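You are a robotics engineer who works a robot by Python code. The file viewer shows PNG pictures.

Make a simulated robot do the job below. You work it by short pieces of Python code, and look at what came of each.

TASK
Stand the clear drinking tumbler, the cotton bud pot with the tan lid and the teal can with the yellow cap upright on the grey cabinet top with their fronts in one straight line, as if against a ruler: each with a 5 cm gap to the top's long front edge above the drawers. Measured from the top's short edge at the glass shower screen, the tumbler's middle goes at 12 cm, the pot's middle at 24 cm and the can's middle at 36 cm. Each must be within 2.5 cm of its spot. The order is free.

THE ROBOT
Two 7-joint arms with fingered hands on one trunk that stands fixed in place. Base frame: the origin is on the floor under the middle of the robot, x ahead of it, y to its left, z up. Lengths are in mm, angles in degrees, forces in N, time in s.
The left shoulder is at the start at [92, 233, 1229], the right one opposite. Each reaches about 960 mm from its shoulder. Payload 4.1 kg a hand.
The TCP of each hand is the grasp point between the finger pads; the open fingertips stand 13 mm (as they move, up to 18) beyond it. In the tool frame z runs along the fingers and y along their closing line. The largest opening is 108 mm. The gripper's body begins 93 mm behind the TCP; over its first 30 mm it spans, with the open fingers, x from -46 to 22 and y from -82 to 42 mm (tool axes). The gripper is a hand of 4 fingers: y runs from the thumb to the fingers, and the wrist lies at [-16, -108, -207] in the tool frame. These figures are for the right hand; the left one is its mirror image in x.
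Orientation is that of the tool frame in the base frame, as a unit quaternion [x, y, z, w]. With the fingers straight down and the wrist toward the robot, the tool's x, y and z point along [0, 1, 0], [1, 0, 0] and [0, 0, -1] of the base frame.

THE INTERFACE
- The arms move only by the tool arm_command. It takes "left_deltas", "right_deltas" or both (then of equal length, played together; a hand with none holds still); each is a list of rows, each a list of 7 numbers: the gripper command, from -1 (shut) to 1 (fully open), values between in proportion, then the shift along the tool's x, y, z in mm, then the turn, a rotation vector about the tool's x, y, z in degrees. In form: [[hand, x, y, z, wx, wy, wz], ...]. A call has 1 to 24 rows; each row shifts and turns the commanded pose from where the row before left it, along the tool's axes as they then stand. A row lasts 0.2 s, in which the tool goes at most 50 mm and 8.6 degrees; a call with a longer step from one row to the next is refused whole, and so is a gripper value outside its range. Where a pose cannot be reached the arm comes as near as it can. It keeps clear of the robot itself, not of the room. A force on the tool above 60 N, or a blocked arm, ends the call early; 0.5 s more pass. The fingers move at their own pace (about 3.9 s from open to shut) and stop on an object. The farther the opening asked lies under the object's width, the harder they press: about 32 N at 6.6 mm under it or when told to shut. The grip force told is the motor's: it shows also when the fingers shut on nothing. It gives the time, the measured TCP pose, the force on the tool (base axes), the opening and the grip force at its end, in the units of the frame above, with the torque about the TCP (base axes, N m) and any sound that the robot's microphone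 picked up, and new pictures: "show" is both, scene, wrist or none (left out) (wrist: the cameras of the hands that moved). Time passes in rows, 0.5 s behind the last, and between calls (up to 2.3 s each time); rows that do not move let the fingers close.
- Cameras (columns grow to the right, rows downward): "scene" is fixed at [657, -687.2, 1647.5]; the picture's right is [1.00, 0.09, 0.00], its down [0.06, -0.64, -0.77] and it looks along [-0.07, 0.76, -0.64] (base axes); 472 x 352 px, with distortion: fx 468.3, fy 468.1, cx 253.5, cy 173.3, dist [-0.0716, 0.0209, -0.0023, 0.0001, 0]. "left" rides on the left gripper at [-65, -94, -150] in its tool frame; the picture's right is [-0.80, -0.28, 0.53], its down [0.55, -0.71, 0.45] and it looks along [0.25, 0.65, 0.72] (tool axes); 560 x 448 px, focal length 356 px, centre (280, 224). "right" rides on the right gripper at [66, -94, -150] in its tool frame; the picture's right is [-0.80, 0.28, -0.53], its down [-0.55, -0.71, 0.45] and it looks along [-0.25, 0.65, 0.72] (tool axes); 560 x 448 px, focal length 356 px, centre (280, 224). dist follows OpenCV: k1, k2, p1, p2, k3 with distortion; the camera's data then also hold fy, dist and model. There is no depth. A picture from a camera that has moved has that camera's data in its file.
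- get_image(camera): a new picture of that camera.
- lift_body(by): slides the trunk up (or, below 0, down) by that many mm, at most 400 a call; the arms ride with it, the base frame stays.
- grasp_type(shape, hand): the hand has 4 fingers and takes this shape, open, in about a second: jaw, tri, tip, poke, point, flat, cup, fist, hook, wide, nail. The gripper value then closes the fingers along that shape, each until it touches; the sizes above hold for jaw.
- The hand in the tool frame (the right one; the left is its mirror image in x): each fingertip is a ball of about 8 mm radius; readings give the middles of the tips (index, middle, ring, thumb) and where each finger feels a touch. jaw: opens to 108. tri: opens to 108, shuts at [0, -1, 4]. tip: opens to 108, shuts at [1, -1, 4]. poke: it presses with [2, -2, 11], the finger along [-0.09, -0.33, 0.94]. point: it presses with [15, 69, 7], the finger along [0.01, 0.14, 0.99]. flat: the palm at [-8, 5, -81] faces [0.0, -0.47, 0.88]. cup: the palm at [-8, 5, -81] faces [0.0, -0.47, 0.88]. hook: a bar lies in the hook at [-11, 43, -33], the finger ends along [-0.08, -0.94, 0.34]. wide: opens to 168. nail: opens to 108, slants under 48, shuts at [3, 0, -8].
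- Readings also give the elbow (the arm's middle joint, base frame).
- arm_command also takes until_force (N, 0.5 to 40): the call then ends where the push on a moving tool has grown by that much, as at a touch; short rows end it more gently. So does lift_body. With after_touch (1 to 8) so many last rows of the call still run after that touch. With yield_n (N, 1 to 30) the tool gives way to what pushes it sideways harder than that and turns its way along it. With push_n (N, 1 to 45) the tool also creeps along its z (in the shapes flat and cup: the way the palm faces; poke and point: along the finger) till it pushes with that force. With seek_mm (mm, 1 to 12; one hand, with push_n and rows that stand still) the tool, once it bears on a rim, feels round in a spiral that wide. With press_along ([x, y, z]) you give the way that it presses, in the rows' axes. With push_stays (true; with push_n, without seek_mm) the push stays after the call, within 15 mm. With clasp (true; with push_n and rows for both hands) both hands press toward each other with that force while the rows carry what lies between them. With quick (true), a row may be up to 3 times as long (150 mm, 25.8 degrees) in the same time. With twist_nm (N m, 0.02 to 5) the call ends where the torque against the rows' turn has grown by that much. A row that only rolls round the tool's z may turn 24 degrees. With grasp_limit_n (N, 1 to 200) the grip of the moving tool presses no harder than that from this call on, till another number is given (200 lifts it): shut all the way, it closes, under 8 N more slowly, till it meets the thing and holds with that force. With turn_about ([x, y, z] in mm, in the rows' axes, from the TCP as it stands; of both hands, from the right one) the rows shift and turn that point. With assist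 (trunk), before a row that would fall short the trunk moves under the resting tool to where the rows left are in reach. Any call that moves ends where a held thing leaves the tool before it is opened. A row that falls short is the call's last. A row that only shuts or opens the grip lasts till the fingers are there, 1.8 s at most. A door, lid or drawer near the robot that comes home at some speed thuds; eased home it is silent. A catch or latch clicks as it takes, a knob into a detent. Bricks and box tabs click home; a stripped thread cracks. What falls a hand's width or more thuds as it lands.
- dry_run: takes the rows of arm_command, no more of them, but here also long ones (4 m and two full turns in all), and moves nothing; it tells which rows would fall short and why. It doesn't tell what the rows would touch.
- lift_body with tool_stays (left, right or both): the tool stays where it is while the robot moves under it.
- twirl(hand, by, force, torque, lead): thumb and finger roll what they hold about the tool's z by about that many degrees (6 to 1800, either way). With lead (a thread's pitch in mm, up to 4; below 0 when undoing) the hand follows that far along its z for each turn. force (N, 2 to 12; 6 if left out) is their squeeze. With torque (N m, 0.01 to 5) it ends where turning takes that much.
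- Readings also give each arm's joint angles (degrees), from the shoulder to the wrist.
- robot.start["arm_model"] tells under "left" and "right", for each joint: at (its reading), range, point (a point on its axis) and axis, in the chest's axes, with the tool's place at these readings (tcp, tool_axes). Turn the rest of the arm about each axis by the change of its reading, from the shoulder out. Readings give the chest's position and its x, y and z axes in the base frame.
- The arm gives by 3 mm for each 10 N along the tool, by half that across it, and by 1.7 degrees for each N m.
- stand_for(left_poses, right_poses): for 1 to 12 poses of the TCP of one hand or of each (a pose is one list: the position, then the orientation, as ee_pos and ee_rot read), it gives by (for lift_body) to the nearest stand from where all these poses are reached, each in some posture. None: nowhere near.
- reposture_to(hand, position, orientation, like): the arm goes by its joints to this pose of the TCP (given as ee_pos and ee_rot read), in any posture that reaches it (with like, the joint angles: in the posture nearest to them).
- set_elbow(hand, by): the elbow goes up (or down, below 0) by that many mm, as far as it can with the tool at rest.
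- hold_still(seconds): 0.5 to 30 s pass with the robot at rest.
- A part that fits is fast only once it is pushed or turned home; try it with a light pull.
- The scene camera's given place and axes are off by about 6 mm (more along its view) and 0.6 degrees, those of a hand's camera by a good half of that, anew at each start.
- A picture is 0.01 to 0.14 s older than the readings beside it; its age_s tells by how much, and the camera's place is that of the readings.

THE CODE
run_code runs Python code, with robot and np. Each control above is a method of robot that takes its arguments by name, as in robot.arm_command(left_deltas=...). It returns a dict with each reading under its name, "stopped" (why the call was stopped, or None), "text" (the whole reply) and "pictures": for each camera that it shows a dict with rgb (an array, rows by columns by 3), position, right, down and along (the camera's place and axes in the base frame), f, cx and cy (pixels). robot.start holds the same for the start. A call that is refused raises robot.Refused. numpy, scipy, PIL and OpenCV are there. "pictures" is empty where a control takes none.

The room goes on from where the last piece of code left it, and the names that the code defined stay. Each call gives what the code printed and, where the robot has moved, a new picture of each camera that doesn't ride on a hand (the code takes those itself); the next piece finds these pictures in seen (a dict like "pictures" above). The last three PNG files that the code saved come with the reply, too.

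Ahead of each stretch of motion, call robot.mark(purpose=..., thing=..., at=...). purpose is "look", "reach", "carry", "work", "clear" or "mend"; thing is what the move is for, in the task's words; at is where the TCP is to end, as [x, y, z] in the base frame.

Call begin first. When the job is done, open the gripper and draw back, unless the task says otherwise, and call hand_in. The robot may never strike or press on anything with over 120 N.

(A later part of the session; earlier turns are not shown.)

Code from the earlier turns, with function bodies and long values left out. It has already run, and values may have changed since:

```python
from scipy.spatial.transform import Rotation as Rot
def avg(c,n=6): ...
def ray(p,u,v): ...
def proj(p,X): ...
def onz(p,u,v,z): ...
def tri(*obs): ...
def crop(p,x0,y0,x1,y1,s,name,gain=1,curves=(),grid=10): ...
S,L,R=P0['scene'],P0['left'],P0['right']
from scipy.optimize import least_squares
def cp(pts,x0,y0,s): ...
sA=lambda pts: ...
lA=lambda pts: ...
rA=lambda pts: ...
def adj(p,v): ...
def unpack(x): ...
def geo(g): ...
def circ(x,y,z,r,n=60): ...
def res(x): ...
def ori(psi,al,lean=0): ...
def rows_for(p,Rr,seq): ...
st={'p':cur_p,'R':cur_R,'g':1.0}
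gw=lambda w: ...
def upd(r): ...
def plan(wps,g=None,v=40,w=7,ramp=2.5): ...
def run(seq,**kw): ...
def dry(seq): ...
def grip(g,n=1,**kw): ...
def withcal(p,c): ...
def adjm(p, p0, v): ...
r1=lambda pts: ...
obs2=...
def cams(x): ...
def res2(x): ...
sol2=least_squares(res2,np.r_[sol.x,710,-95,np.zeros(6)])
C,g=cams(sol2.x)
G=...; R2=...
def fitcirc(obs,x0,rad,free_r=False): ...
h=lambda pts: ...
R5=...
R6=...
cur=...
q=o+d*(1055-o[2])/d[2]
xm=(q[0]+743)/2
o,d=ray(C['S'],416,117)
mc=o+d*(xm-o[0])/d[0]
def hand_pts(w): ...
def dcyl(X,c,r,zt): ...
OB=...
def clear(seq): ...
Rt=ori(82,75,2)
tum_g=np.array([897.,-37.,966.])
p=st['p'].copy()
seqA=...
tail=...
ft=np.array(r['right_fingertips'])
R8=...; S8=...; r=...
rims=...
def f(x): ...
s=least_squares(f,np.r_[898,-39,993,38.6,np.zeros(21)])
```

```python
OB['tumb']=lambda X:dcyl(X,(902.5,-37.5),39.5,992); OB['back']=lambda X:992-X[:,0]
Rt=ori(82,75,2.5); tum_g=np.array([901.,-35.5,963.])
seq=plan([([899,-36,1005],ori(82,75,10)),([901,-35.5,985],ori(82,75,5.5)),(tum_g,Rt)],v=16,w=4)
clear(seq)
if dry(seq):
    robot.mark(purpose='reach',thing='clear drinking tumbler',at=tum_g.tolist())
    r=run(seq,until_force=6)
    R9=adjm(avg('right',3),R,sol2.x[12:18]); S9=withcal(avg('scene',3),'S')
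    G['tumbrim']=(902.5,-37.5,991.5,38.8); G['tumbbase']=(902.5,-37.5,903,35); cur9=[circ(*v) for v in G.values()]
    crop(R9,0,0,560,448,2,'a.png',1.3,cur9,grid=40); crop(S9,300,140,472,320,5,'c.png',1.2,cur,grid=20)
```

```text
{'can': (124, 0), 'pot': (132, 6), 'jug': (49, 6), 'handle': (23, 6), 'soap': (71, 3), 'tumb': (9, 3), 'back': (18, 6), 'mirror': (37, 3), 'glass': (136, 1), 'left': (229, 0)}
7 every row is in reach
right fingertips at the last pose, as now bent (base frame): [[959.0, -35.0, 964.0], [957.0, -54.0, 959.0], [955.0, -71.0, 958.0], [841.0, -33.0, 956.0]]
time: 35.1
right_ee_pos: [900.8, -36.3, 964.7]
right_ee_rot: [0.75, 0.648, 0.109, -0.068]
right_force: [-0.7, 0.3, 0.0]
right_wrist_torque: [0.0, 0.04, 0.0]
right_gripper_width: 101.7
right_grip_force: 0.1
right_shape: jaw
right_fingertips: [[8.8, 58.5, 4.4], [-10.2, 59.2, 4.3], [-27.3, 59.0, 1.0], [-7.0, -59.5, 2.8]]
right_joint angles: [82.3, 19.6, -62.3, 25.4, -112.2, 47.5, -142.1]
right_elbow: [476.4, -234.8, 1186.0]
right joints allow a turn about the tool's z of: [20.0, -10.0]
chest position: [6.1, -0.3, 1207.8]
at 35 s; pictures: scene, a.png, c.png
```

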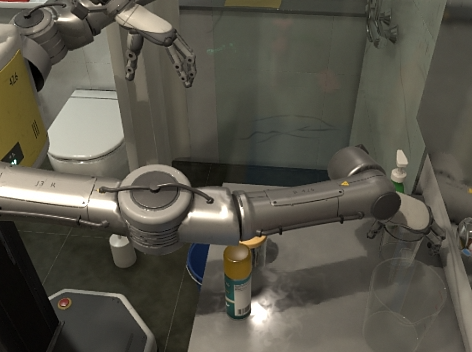

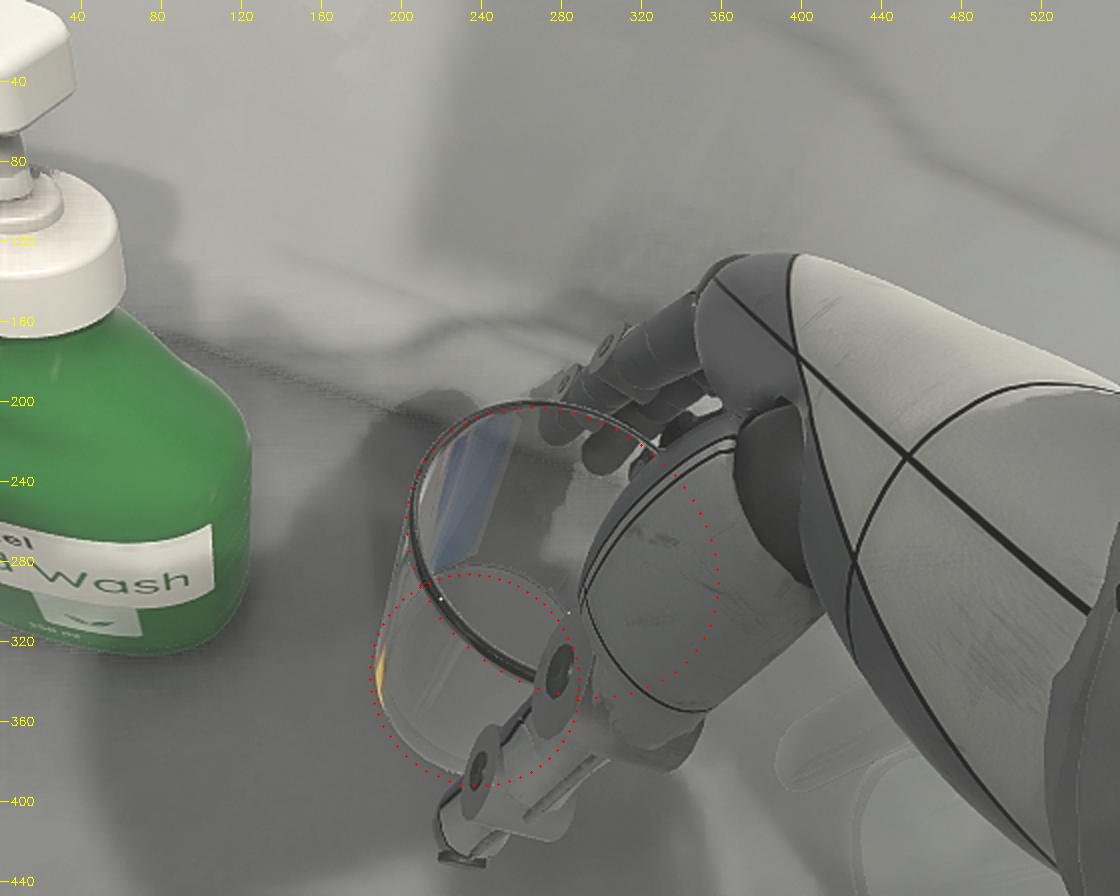

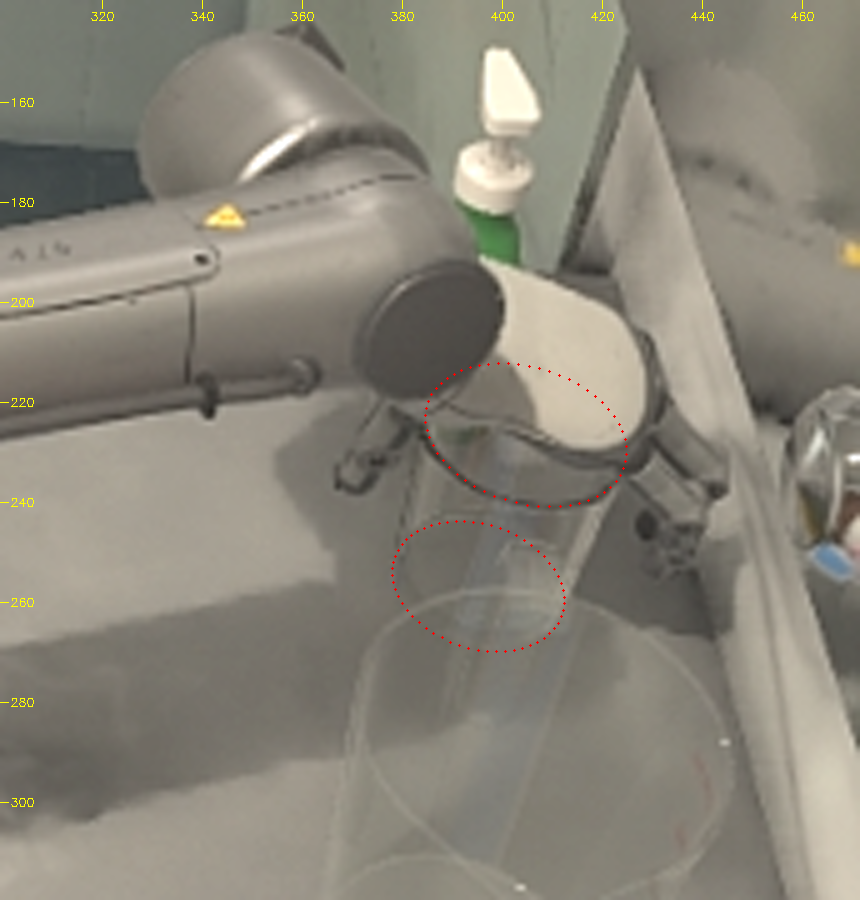

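```python
r=grip(-1,2,grasp_limit_n=13)
R10=adjm(avg('right',3),R,sol2.x[12:18]); S10=withcal(avg('scene',3),'S')
crop(R10,0,0,560,448,2,'a.png',1.3,cur9,grid=40); crop(S10,300,140,472,320,5,'c.png',1.2,cur,grid=20)
```

```text
time: 37.2
right_ee_pos: [900.7, -36.0, 964.6]
right_ee_rot: [0.75, 0.649, 0.109, -0.069]
right_force: [0.6, -0.8, -0.9]
right_mean force: [0.13, -0.3, -0.23]
right_wrist_torque: [0.05, 0.04, 0.0]
right_gripper_width: 70.1
right_grip_force: 12.8
right_shape: jaw
right_fingertips: [[8.5, 42.9, 3.0], [-10.8, 44.0, 3.4], [-27.0, 37.3, 1.3], [-4.5, -41.2, 2.9]]
right_touch: [[7.7, 37.3, 3.7], [-8.1, 39.6, 4.1], [-23.7, 33.4, 1.5], [-4.1, -37.5, 2.5]]
right_joint angles: [82.4, 19.5, -62.2, 25.3, -112.2, 47.6, -142.4]
right_elbow: [474.4, -233.4, 1187.3]
right joints allow a turn about the tool's z of: [20.0, -10.0]
chest position: [6.2, -0.3, 1207.8]
at 37 s; pictures: scene, a.png, c.png
```

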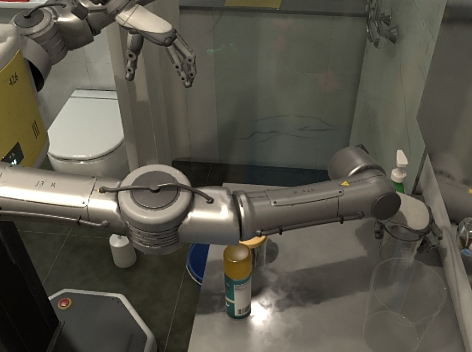

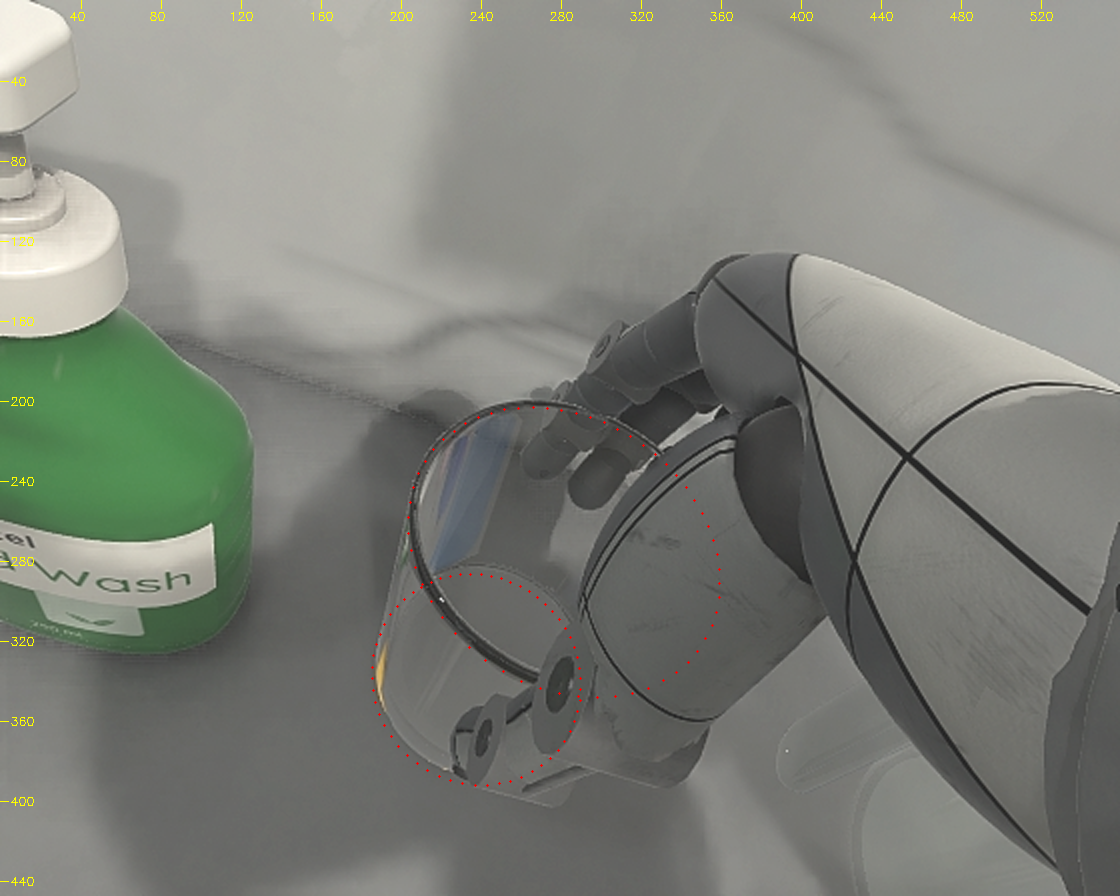

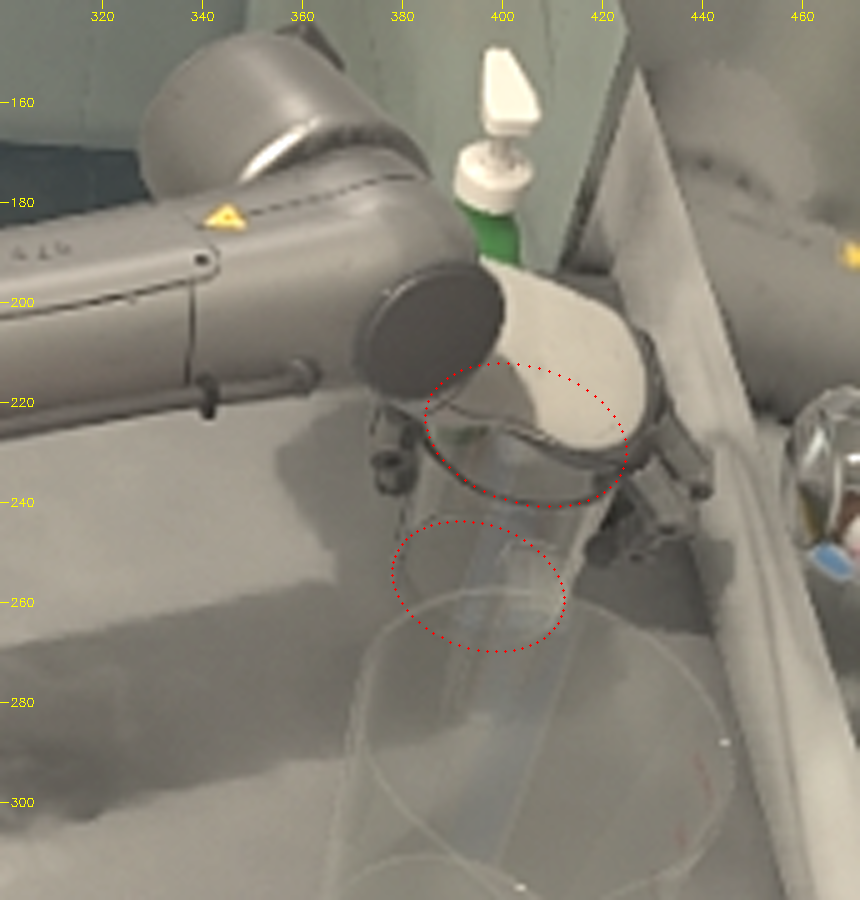

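```python
p=st['p'].copy(); Rh=st['R']; Z=lambda a:Rot.from_euler('z',a,degrees=True)*Rh
tgt=np.array([597.5,40.5,p[2]]); del OB['tumb']
seq=plan([(p+[-10,1,22],Rh),([820,-20,p[2]+34],Z(2)),([680,32,p[2]+32],Z(10)),(tgt+[0,0,11],Z(14))],v=28)
clear(seq)
if dry(seq):
    robot.mark(purpose='carry',thing='clear drinking tumbler',at=tgt.tolist())
    r=run(seq)
    R11=adjm(avg('right',3),R,sol2.x[12:18]); S11=withcal(avg('scene',3),'S')
    c11=[circ(599.5,39.5,1002.5,38.8),circ(599.5,39.5,914,35)]
    crop(R11,0,0,560,448,2,'a.png',1.3,c11,grid=40); crop(S11,130,80,340,330,4,'c.png',1.2,cur+c11,grid=20)
```

```text
{'can': (100, 7), 'pot': (46, 14), 'jug': (52, 0), 'handle': (25, 0), 'soap': (49, 4), 'back': (33, 0), 'mirror': (30, 1), 'glass': (89, 12), 'left': (42, 14)}
15 every row is in reach
right fingertips at the last pose, as now bent (base frame): [[639.0, 54.0, 974.0], [642.0, 36.0, 969.0], [637.0, 18.0, 967.0], [556.0, 33.0, 968.0]]
time: 41.5
right_ee_pos: [595.8, 41.0, 972.1]
right_ee_rot: [0.665, 0.735, 0.101, -0.082]
right_force: [0.3, 0.7, -2.7]
right_wrist_torque: [0.0, 0.0, -0.01]
right_gripper_width: 69.1
right_grip_force: 12.9
right_shape: jaw
right_fingertips: [[8.6, 42.3, 4.1], [-10.8, 44.0, 3.4], [-26.9, 37.0, 0.3], [-3.1, -42.7, 2.9]]
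right_touch: [[8.2, 36.7, 3.8], [-8.2, 38.1, 3.8], [-23.1, 33.4, 1.3], [-4.0, -36.7, 3.2]]
right_joint angles: [80.4, 40.6, -71.5, 106.2, -129.2, 68.8, -92.2]
right_elbow: [450.2, -365.9, 1209.8]
right joints allow a turn about the tool's z of: [300.0, -40.0]
chest position: [6.2, 0.0, 1203.5]
at 41 s; pictures: scene, a.png, c.png
```

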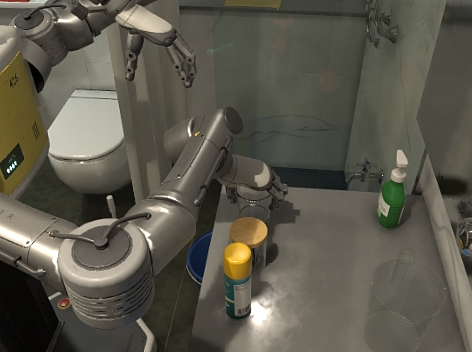

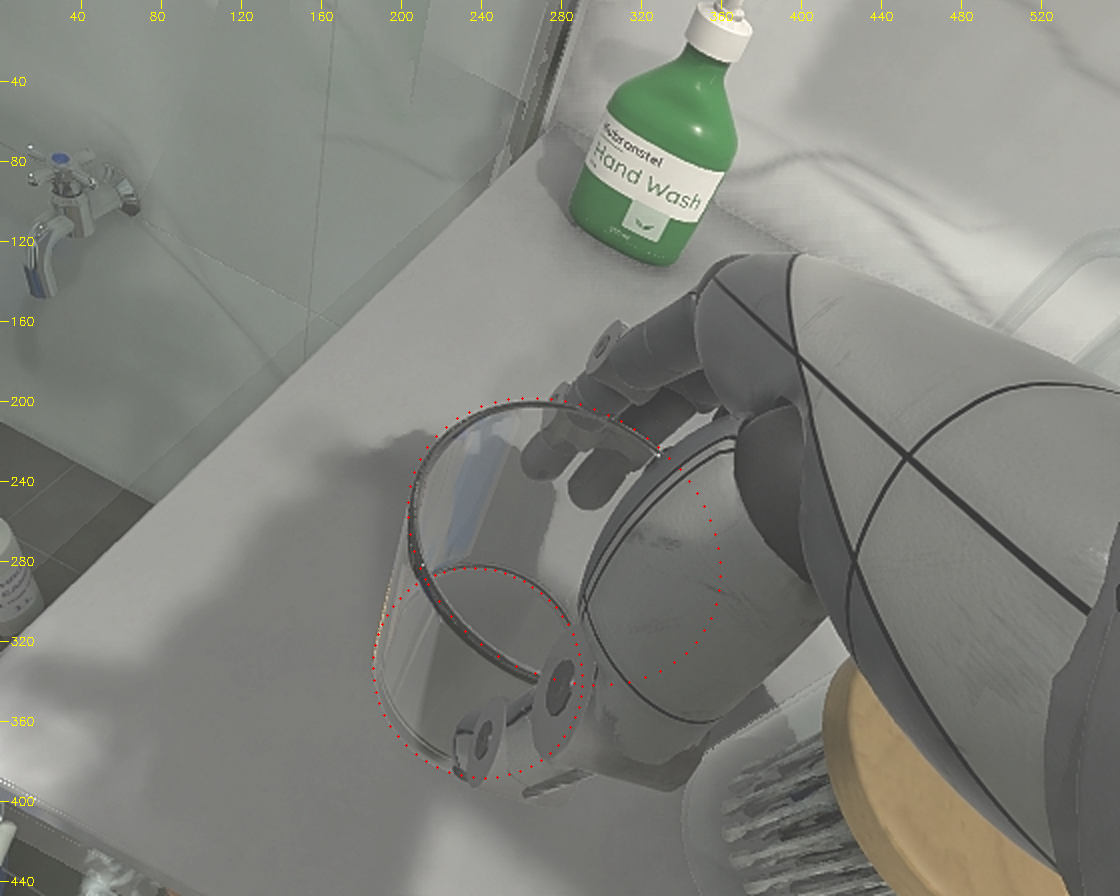

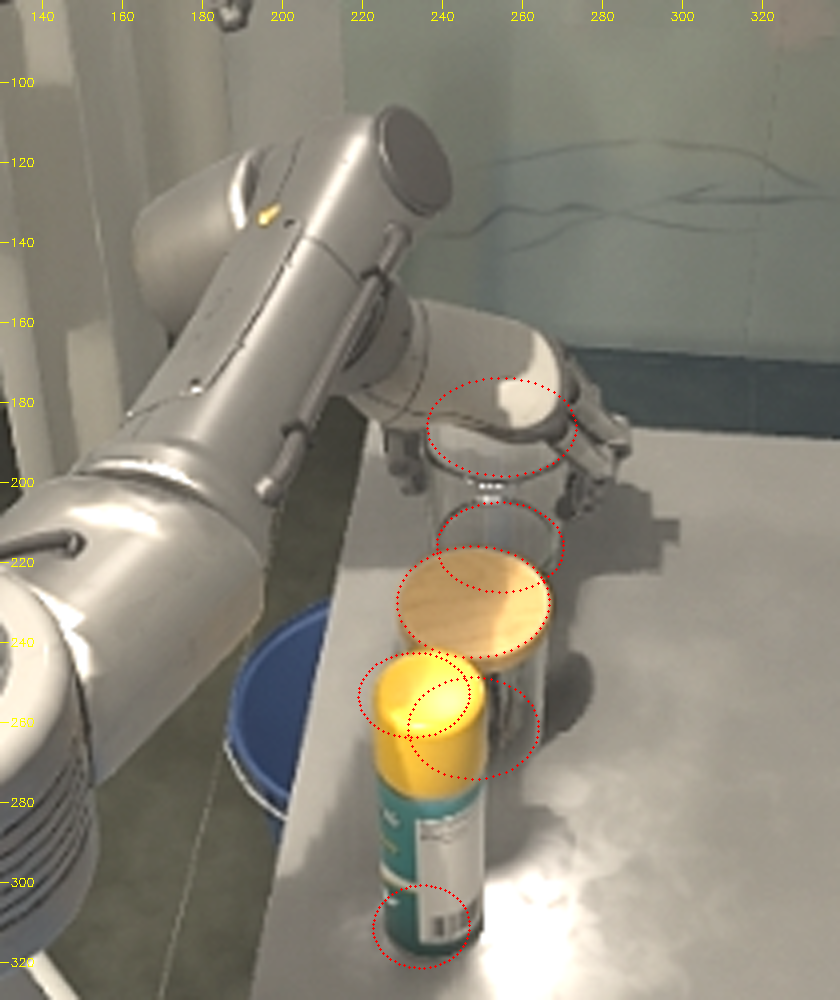

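```python
print('short',[onz(R11,u,v,903).round(1) for u,v in[(0,328.5),(78,252),(153,179.5)]]); print('front',[onz(R11,u,v,903).round(1) for u,v in[(0,389),(97,447)]])
Rp=Z(14); tgt=np.array([598.5,40.5,964.6])
r=run([(np.r_[tgt[:2],z],Rp,-1) for z in tgt[2]+np.array([4.5,2,0,-1.5,-3,-4.5,-6])],until_force=3.5)
R12=adjm(avg('right',3),R,sol2.x[12:18]); c12=[circ(600.5,39.5,991.5,38.8),circ(600.5,39.5,903,35)]
crop(R12,0,0,560,448,2,'a.png',1.3,c12,grid=40)
```

```text
short [array([537.8, 160.6, 903. ]), array([598.7, 161.9, 903. ]), array([685.9, 163.1, 903. ])]
front [array([514.3, 136.8, 903. ]), array([512.6,  78.2, 903. ])]
time: 43.5
right_ee_pos: [600.6, 39.0, 963.1]
right_ee_rot: [0.667, 0.734, 0.101, -0.081]
right_force: [0.3, -0.3, -2.6]
right_wrist_torque: [-0.02, 0.03, 0.02]
right_gripper_width: 68.6
right_grip_force: 12.9
right_shape: jaw
right_fingertips: [[8.6, 42.3, 4.1], [-10.8, 44.0, 3.4], [-27.4, 36.4, 1.1], [-3.1, -42.7, 2.9]]
right_touch: [[8.4, 37.2, 3.1], [-8.3, 37.8, 3.7], [-22.9, 32.3, 0.7], [-3.5, -37.4, 3.4]]
right_joint angles: [79.7, 40.4, -71.9, 105.4, -130.0, 67.9, -92.5]
right_elbow: [451.1, -368.3, 1205.5]
right joints allow a turn about the tool's z of: [300.0, -40.0]
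chest position: [6.1, -0.1, 1203.5]
stopped in row 7 (right hand): the force on the tool changed by as much as was asked; the commanded pose now lies on the row's line, as far along as the tool got
at 44 s; pictures: scene, a.png
```

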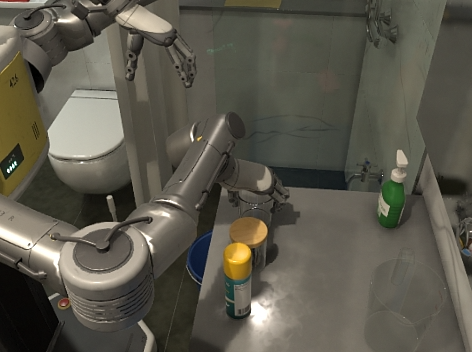

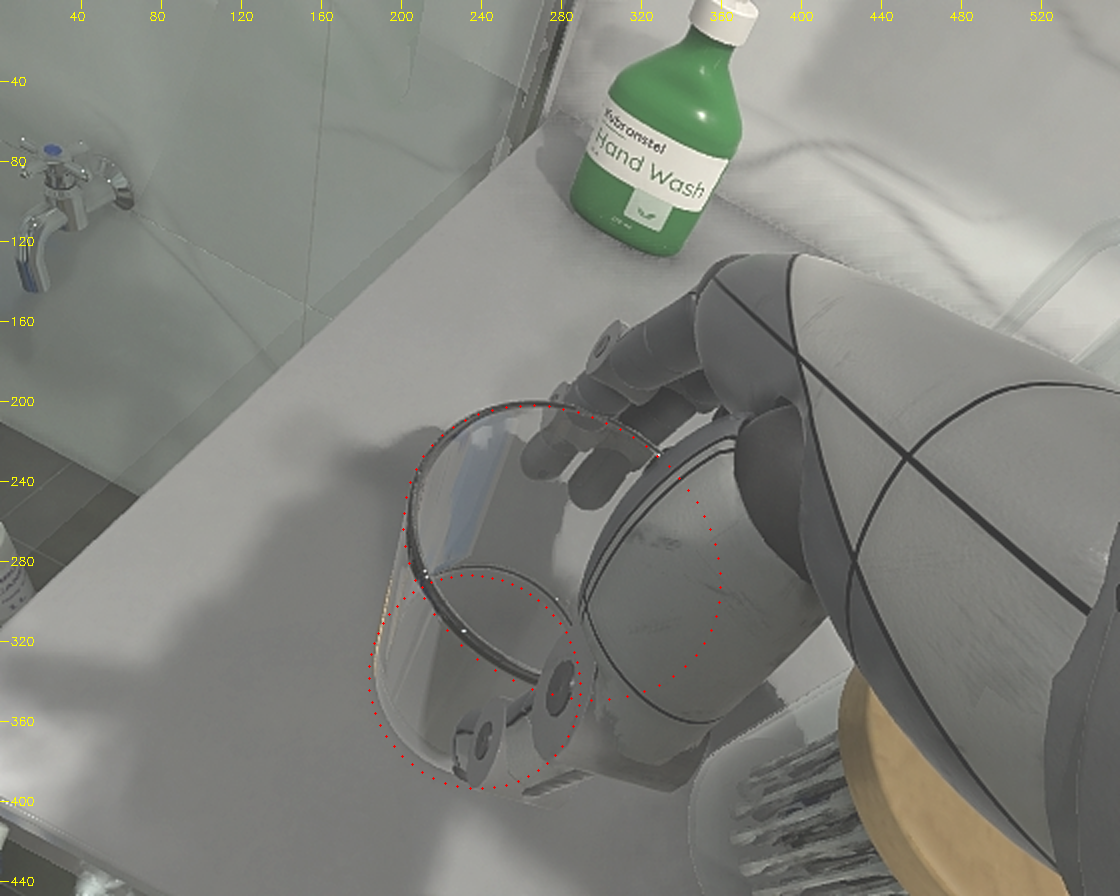

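```python
OB['tumb']=lambda X:dcyl(X,(602,38),39.5,992)
p=st['p'].copy(); endp=np.array([430.,-110,1110])
seq=plan([(p+[1,-6,52],st['R']),([560,-40,1075],ori(98,75,4)),(endp,ori(95,75,4))],v=32,g=gw(100))
clear(seq)
if dry(seq):
    robot.mark(purpose='clear',thing='clear drinking tumbler',at=endp.tolist())
    q=p+[0,0,-.8]; r=run([(q,st['R'],-1),(q,st['R'],gw(100))])
    ft=np.array(r['right_fingertips'])
    if ft[:3,1].min()>50 and ft[3,1]<-50:
        r=run(seq)
    SF=withcal(avg('scene',5),'S'); LF=adj(avg('left',5),sol2.x[6:12]); RF=adjm(avg('right',5),R,sol2.x[12:18])
    cF=c12+[circ(*G[k]) for k in('lidtop','potbase','captop','canbase')]+[np.array([[561.5,y,903] for y in range(-260,160,8)])]
    crop(SF,170,140,472,352,4,'a.png',1.2,cF,grid=20); crop(LF,240,0,560,320,3,'b.png',1.2,cF,grid=20); crop(RF,0,0,560,448,2,'c.png',1.2,cF,grid=40)
```

```text
{'can': (72, 8), 'pot': (44, 0), 'jug': (213, 4), 'handle': (233, 3), 'soap': (185, 0), 'back': (315, 1), 'mirror': (246, 3), 'glass': (92, 0), 'left': (32, 2), 'tumb': (9, 1)}
12 every row is in reach
right fingertips at the last pose, as now bent (base frame): [[471.0, -97.0, 1111.0], [475.0, -115.0, 1107.0], [469.0, -133.0, 1105.0], [387.0, -116.0, 1103.0]]
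time: 45.2
right_ee_pos: [599.7, 39.2, 962.7]
right_ee_rot: [0.666, 0.735, 0.102, -0.082]
right_force: [0.3, -0.1, 0.8]
right_wrist_torque: [0.01, 0.01, 0.01]
right_gripper_width: 101.0
right_grip_force: 0.1
right_shape: jaw
right_fingertips: [[7.9, 57.9, 4.9], [-10.3, 58.0, 4.0], [-26.6, 58.7, 0.0], [-7.4, -58.3, 2.7]]
right_joint angles: [79.6, 40.3, -72.0, 105.5, -130.2, 67.9, -92.3]
right_elbow: [451.8, -367.9, 1202.3]
right joints allow a turn about the tool's z of: [300.0, -40.0]
chest position: [5.8, -0.1, 1203.6]
time: 48.3
right_ee_pos: [431.1, -110.2, 1110.4]
right_ee_rot: [0.673, 0.728, 0.111, -0.072]
right_force: [-0.9, 0.7, -0.3]
right_wrist_torque: [-0.03, 0.01, 0.03]
right_gripper_width: 101.0
right_grip_force: 0.1
right_shape: jaw
right_fingertips: [[7.9, 57.9, 4.9], [-10.3, 58.0, 4.0], [-27.0, 58.9, -0.3], [-7.4, -58.3, 2.7]]
right_joint angles: [87.2, 72.3, -57.6, 141.8, -107.4, 77.4, -85.4]
right_elbow: [334.5, -517.1, 1317.2]
right joints allow a turn about the tool's z of: [300.0, -50.0]
chest position: [4.7, -0.2, 1205.5]
at 48 s; pictures: scene, a.png, b.png, c.png
```

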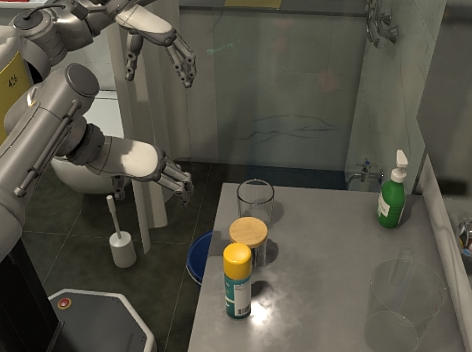

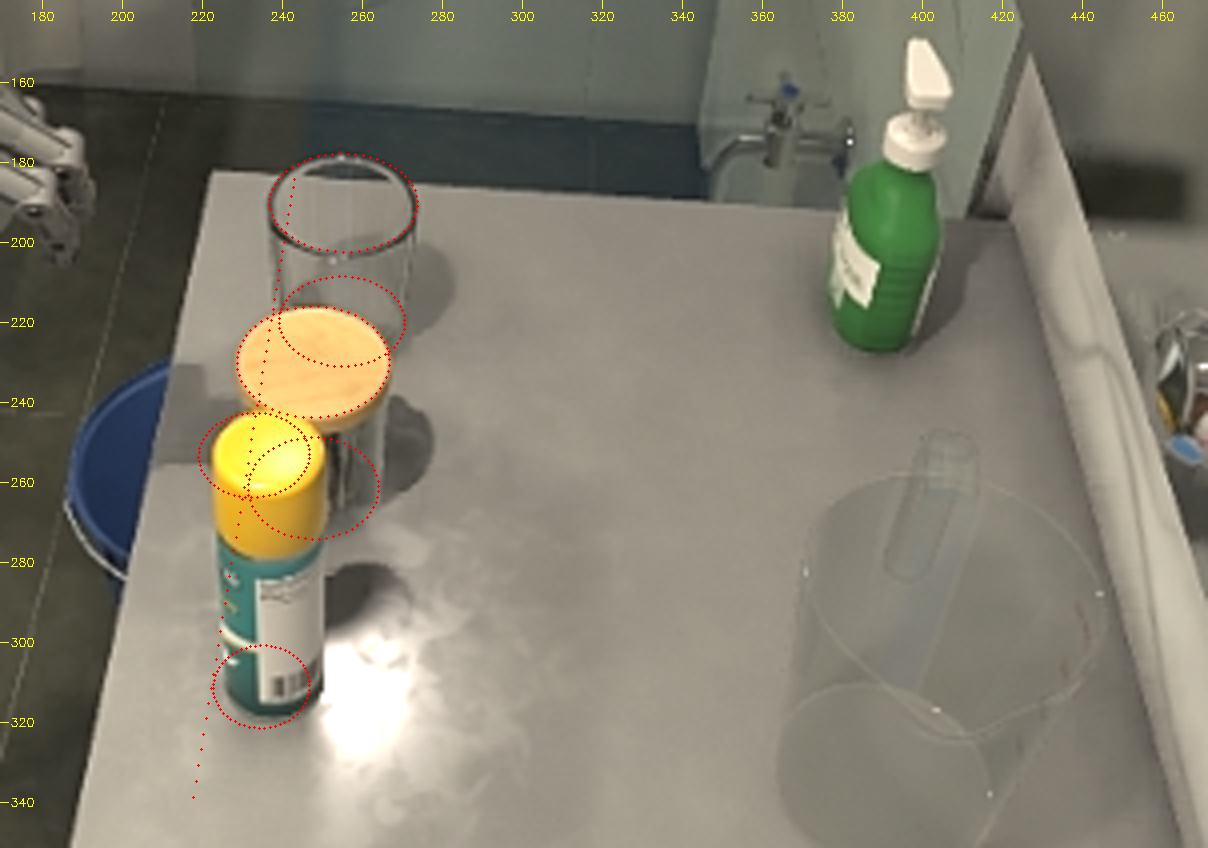

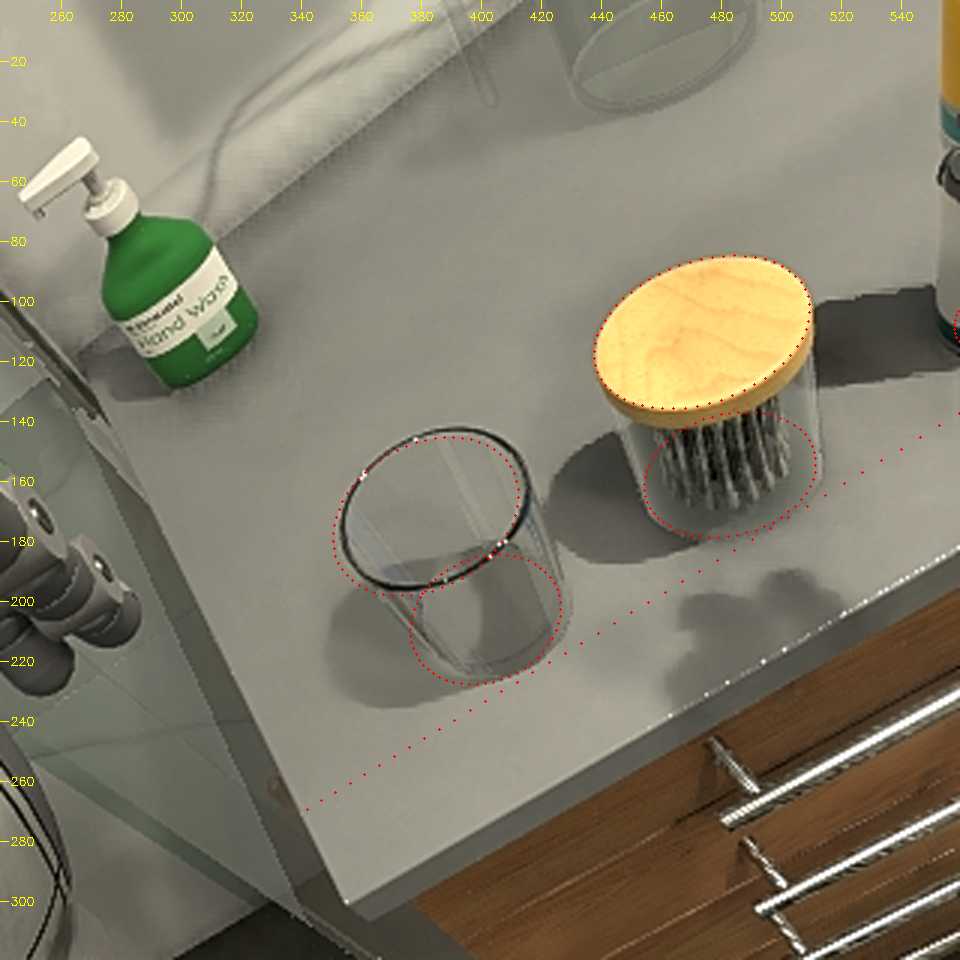

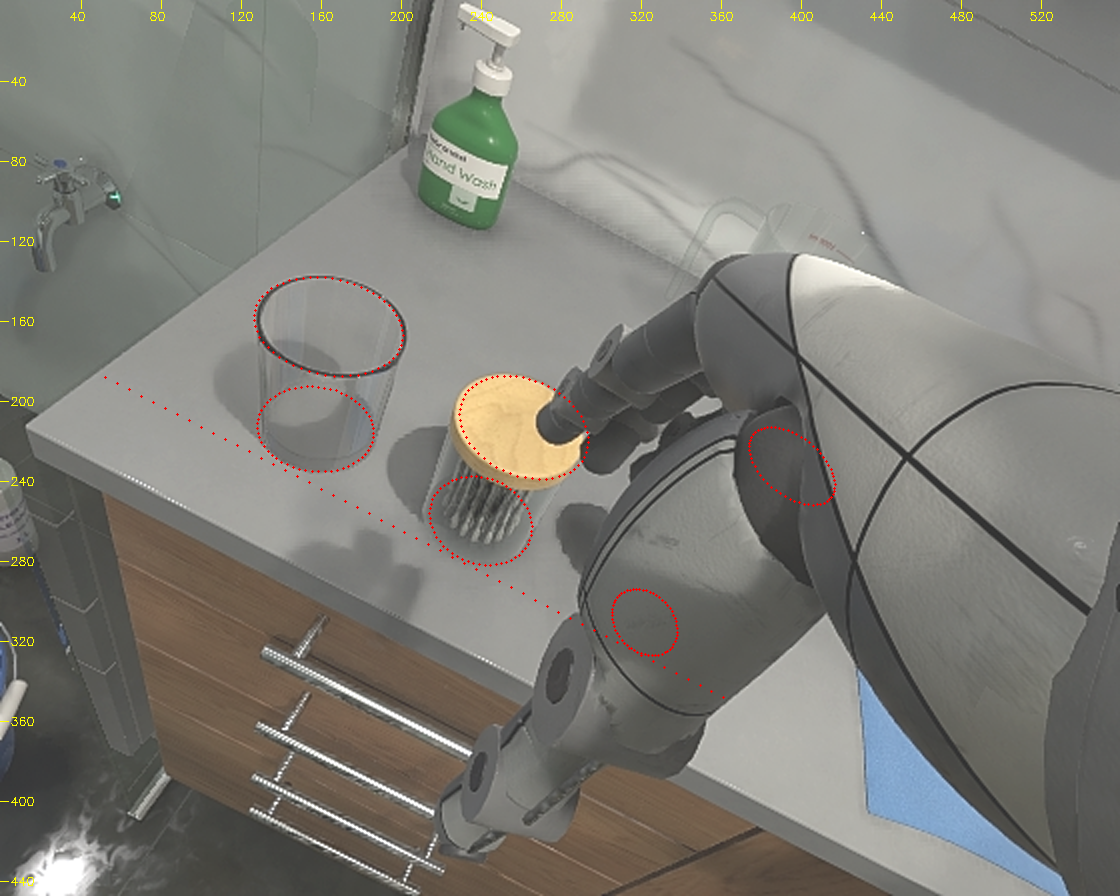

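```python
sF=lambda x,y:(SF,)+cp([(x,y)],170,140,4)[0]; lF=lambda x,y:(LF,)+cp([(x,y)],240,0,3)[0]; rF=lambda x,y:(RF,)+h([(x,y)])[0]
co,e=tri(sF(212,171),lF(345,904),rF(27,426)); print('corner',co,e)
fe=onz(*sF(70,846),co[2]); print('edge',fe.round(1))
for n,X,rad in[('tumbler',tri(sF(342,206),lF(435,508),rF(332,326))[0],37),('pot',tri(sF(314,362),lF(704,332),rF(520,426))[0],35.5),('can',onz(*sF(269,454),1063),22.5)]:
    ex=np.interp(X[1],[fe[1],co[1]],[fe[0],co[0]]); print(n,X.round(1),'gap',round(X[0]-rad-ex,1),'along',round(co[1]-X[1],1))
```

```text
corner [510.8 160.  902.5] [0.6, 0.1, 0.7]
edge [ 512.  -288.4  902.5]
tumbler [599.   35.7 992.3] gap 50.9 along 124.3
pot [595.7 -79.9 994.8] gap 48.8 along 239.9
can [ 590.  -197.1 1063. ] gap 55.7 along 357.1
at 48 s; pictures: none, as the robot has not moved
```

Request:
hand_in()

```text
Handed in.
```

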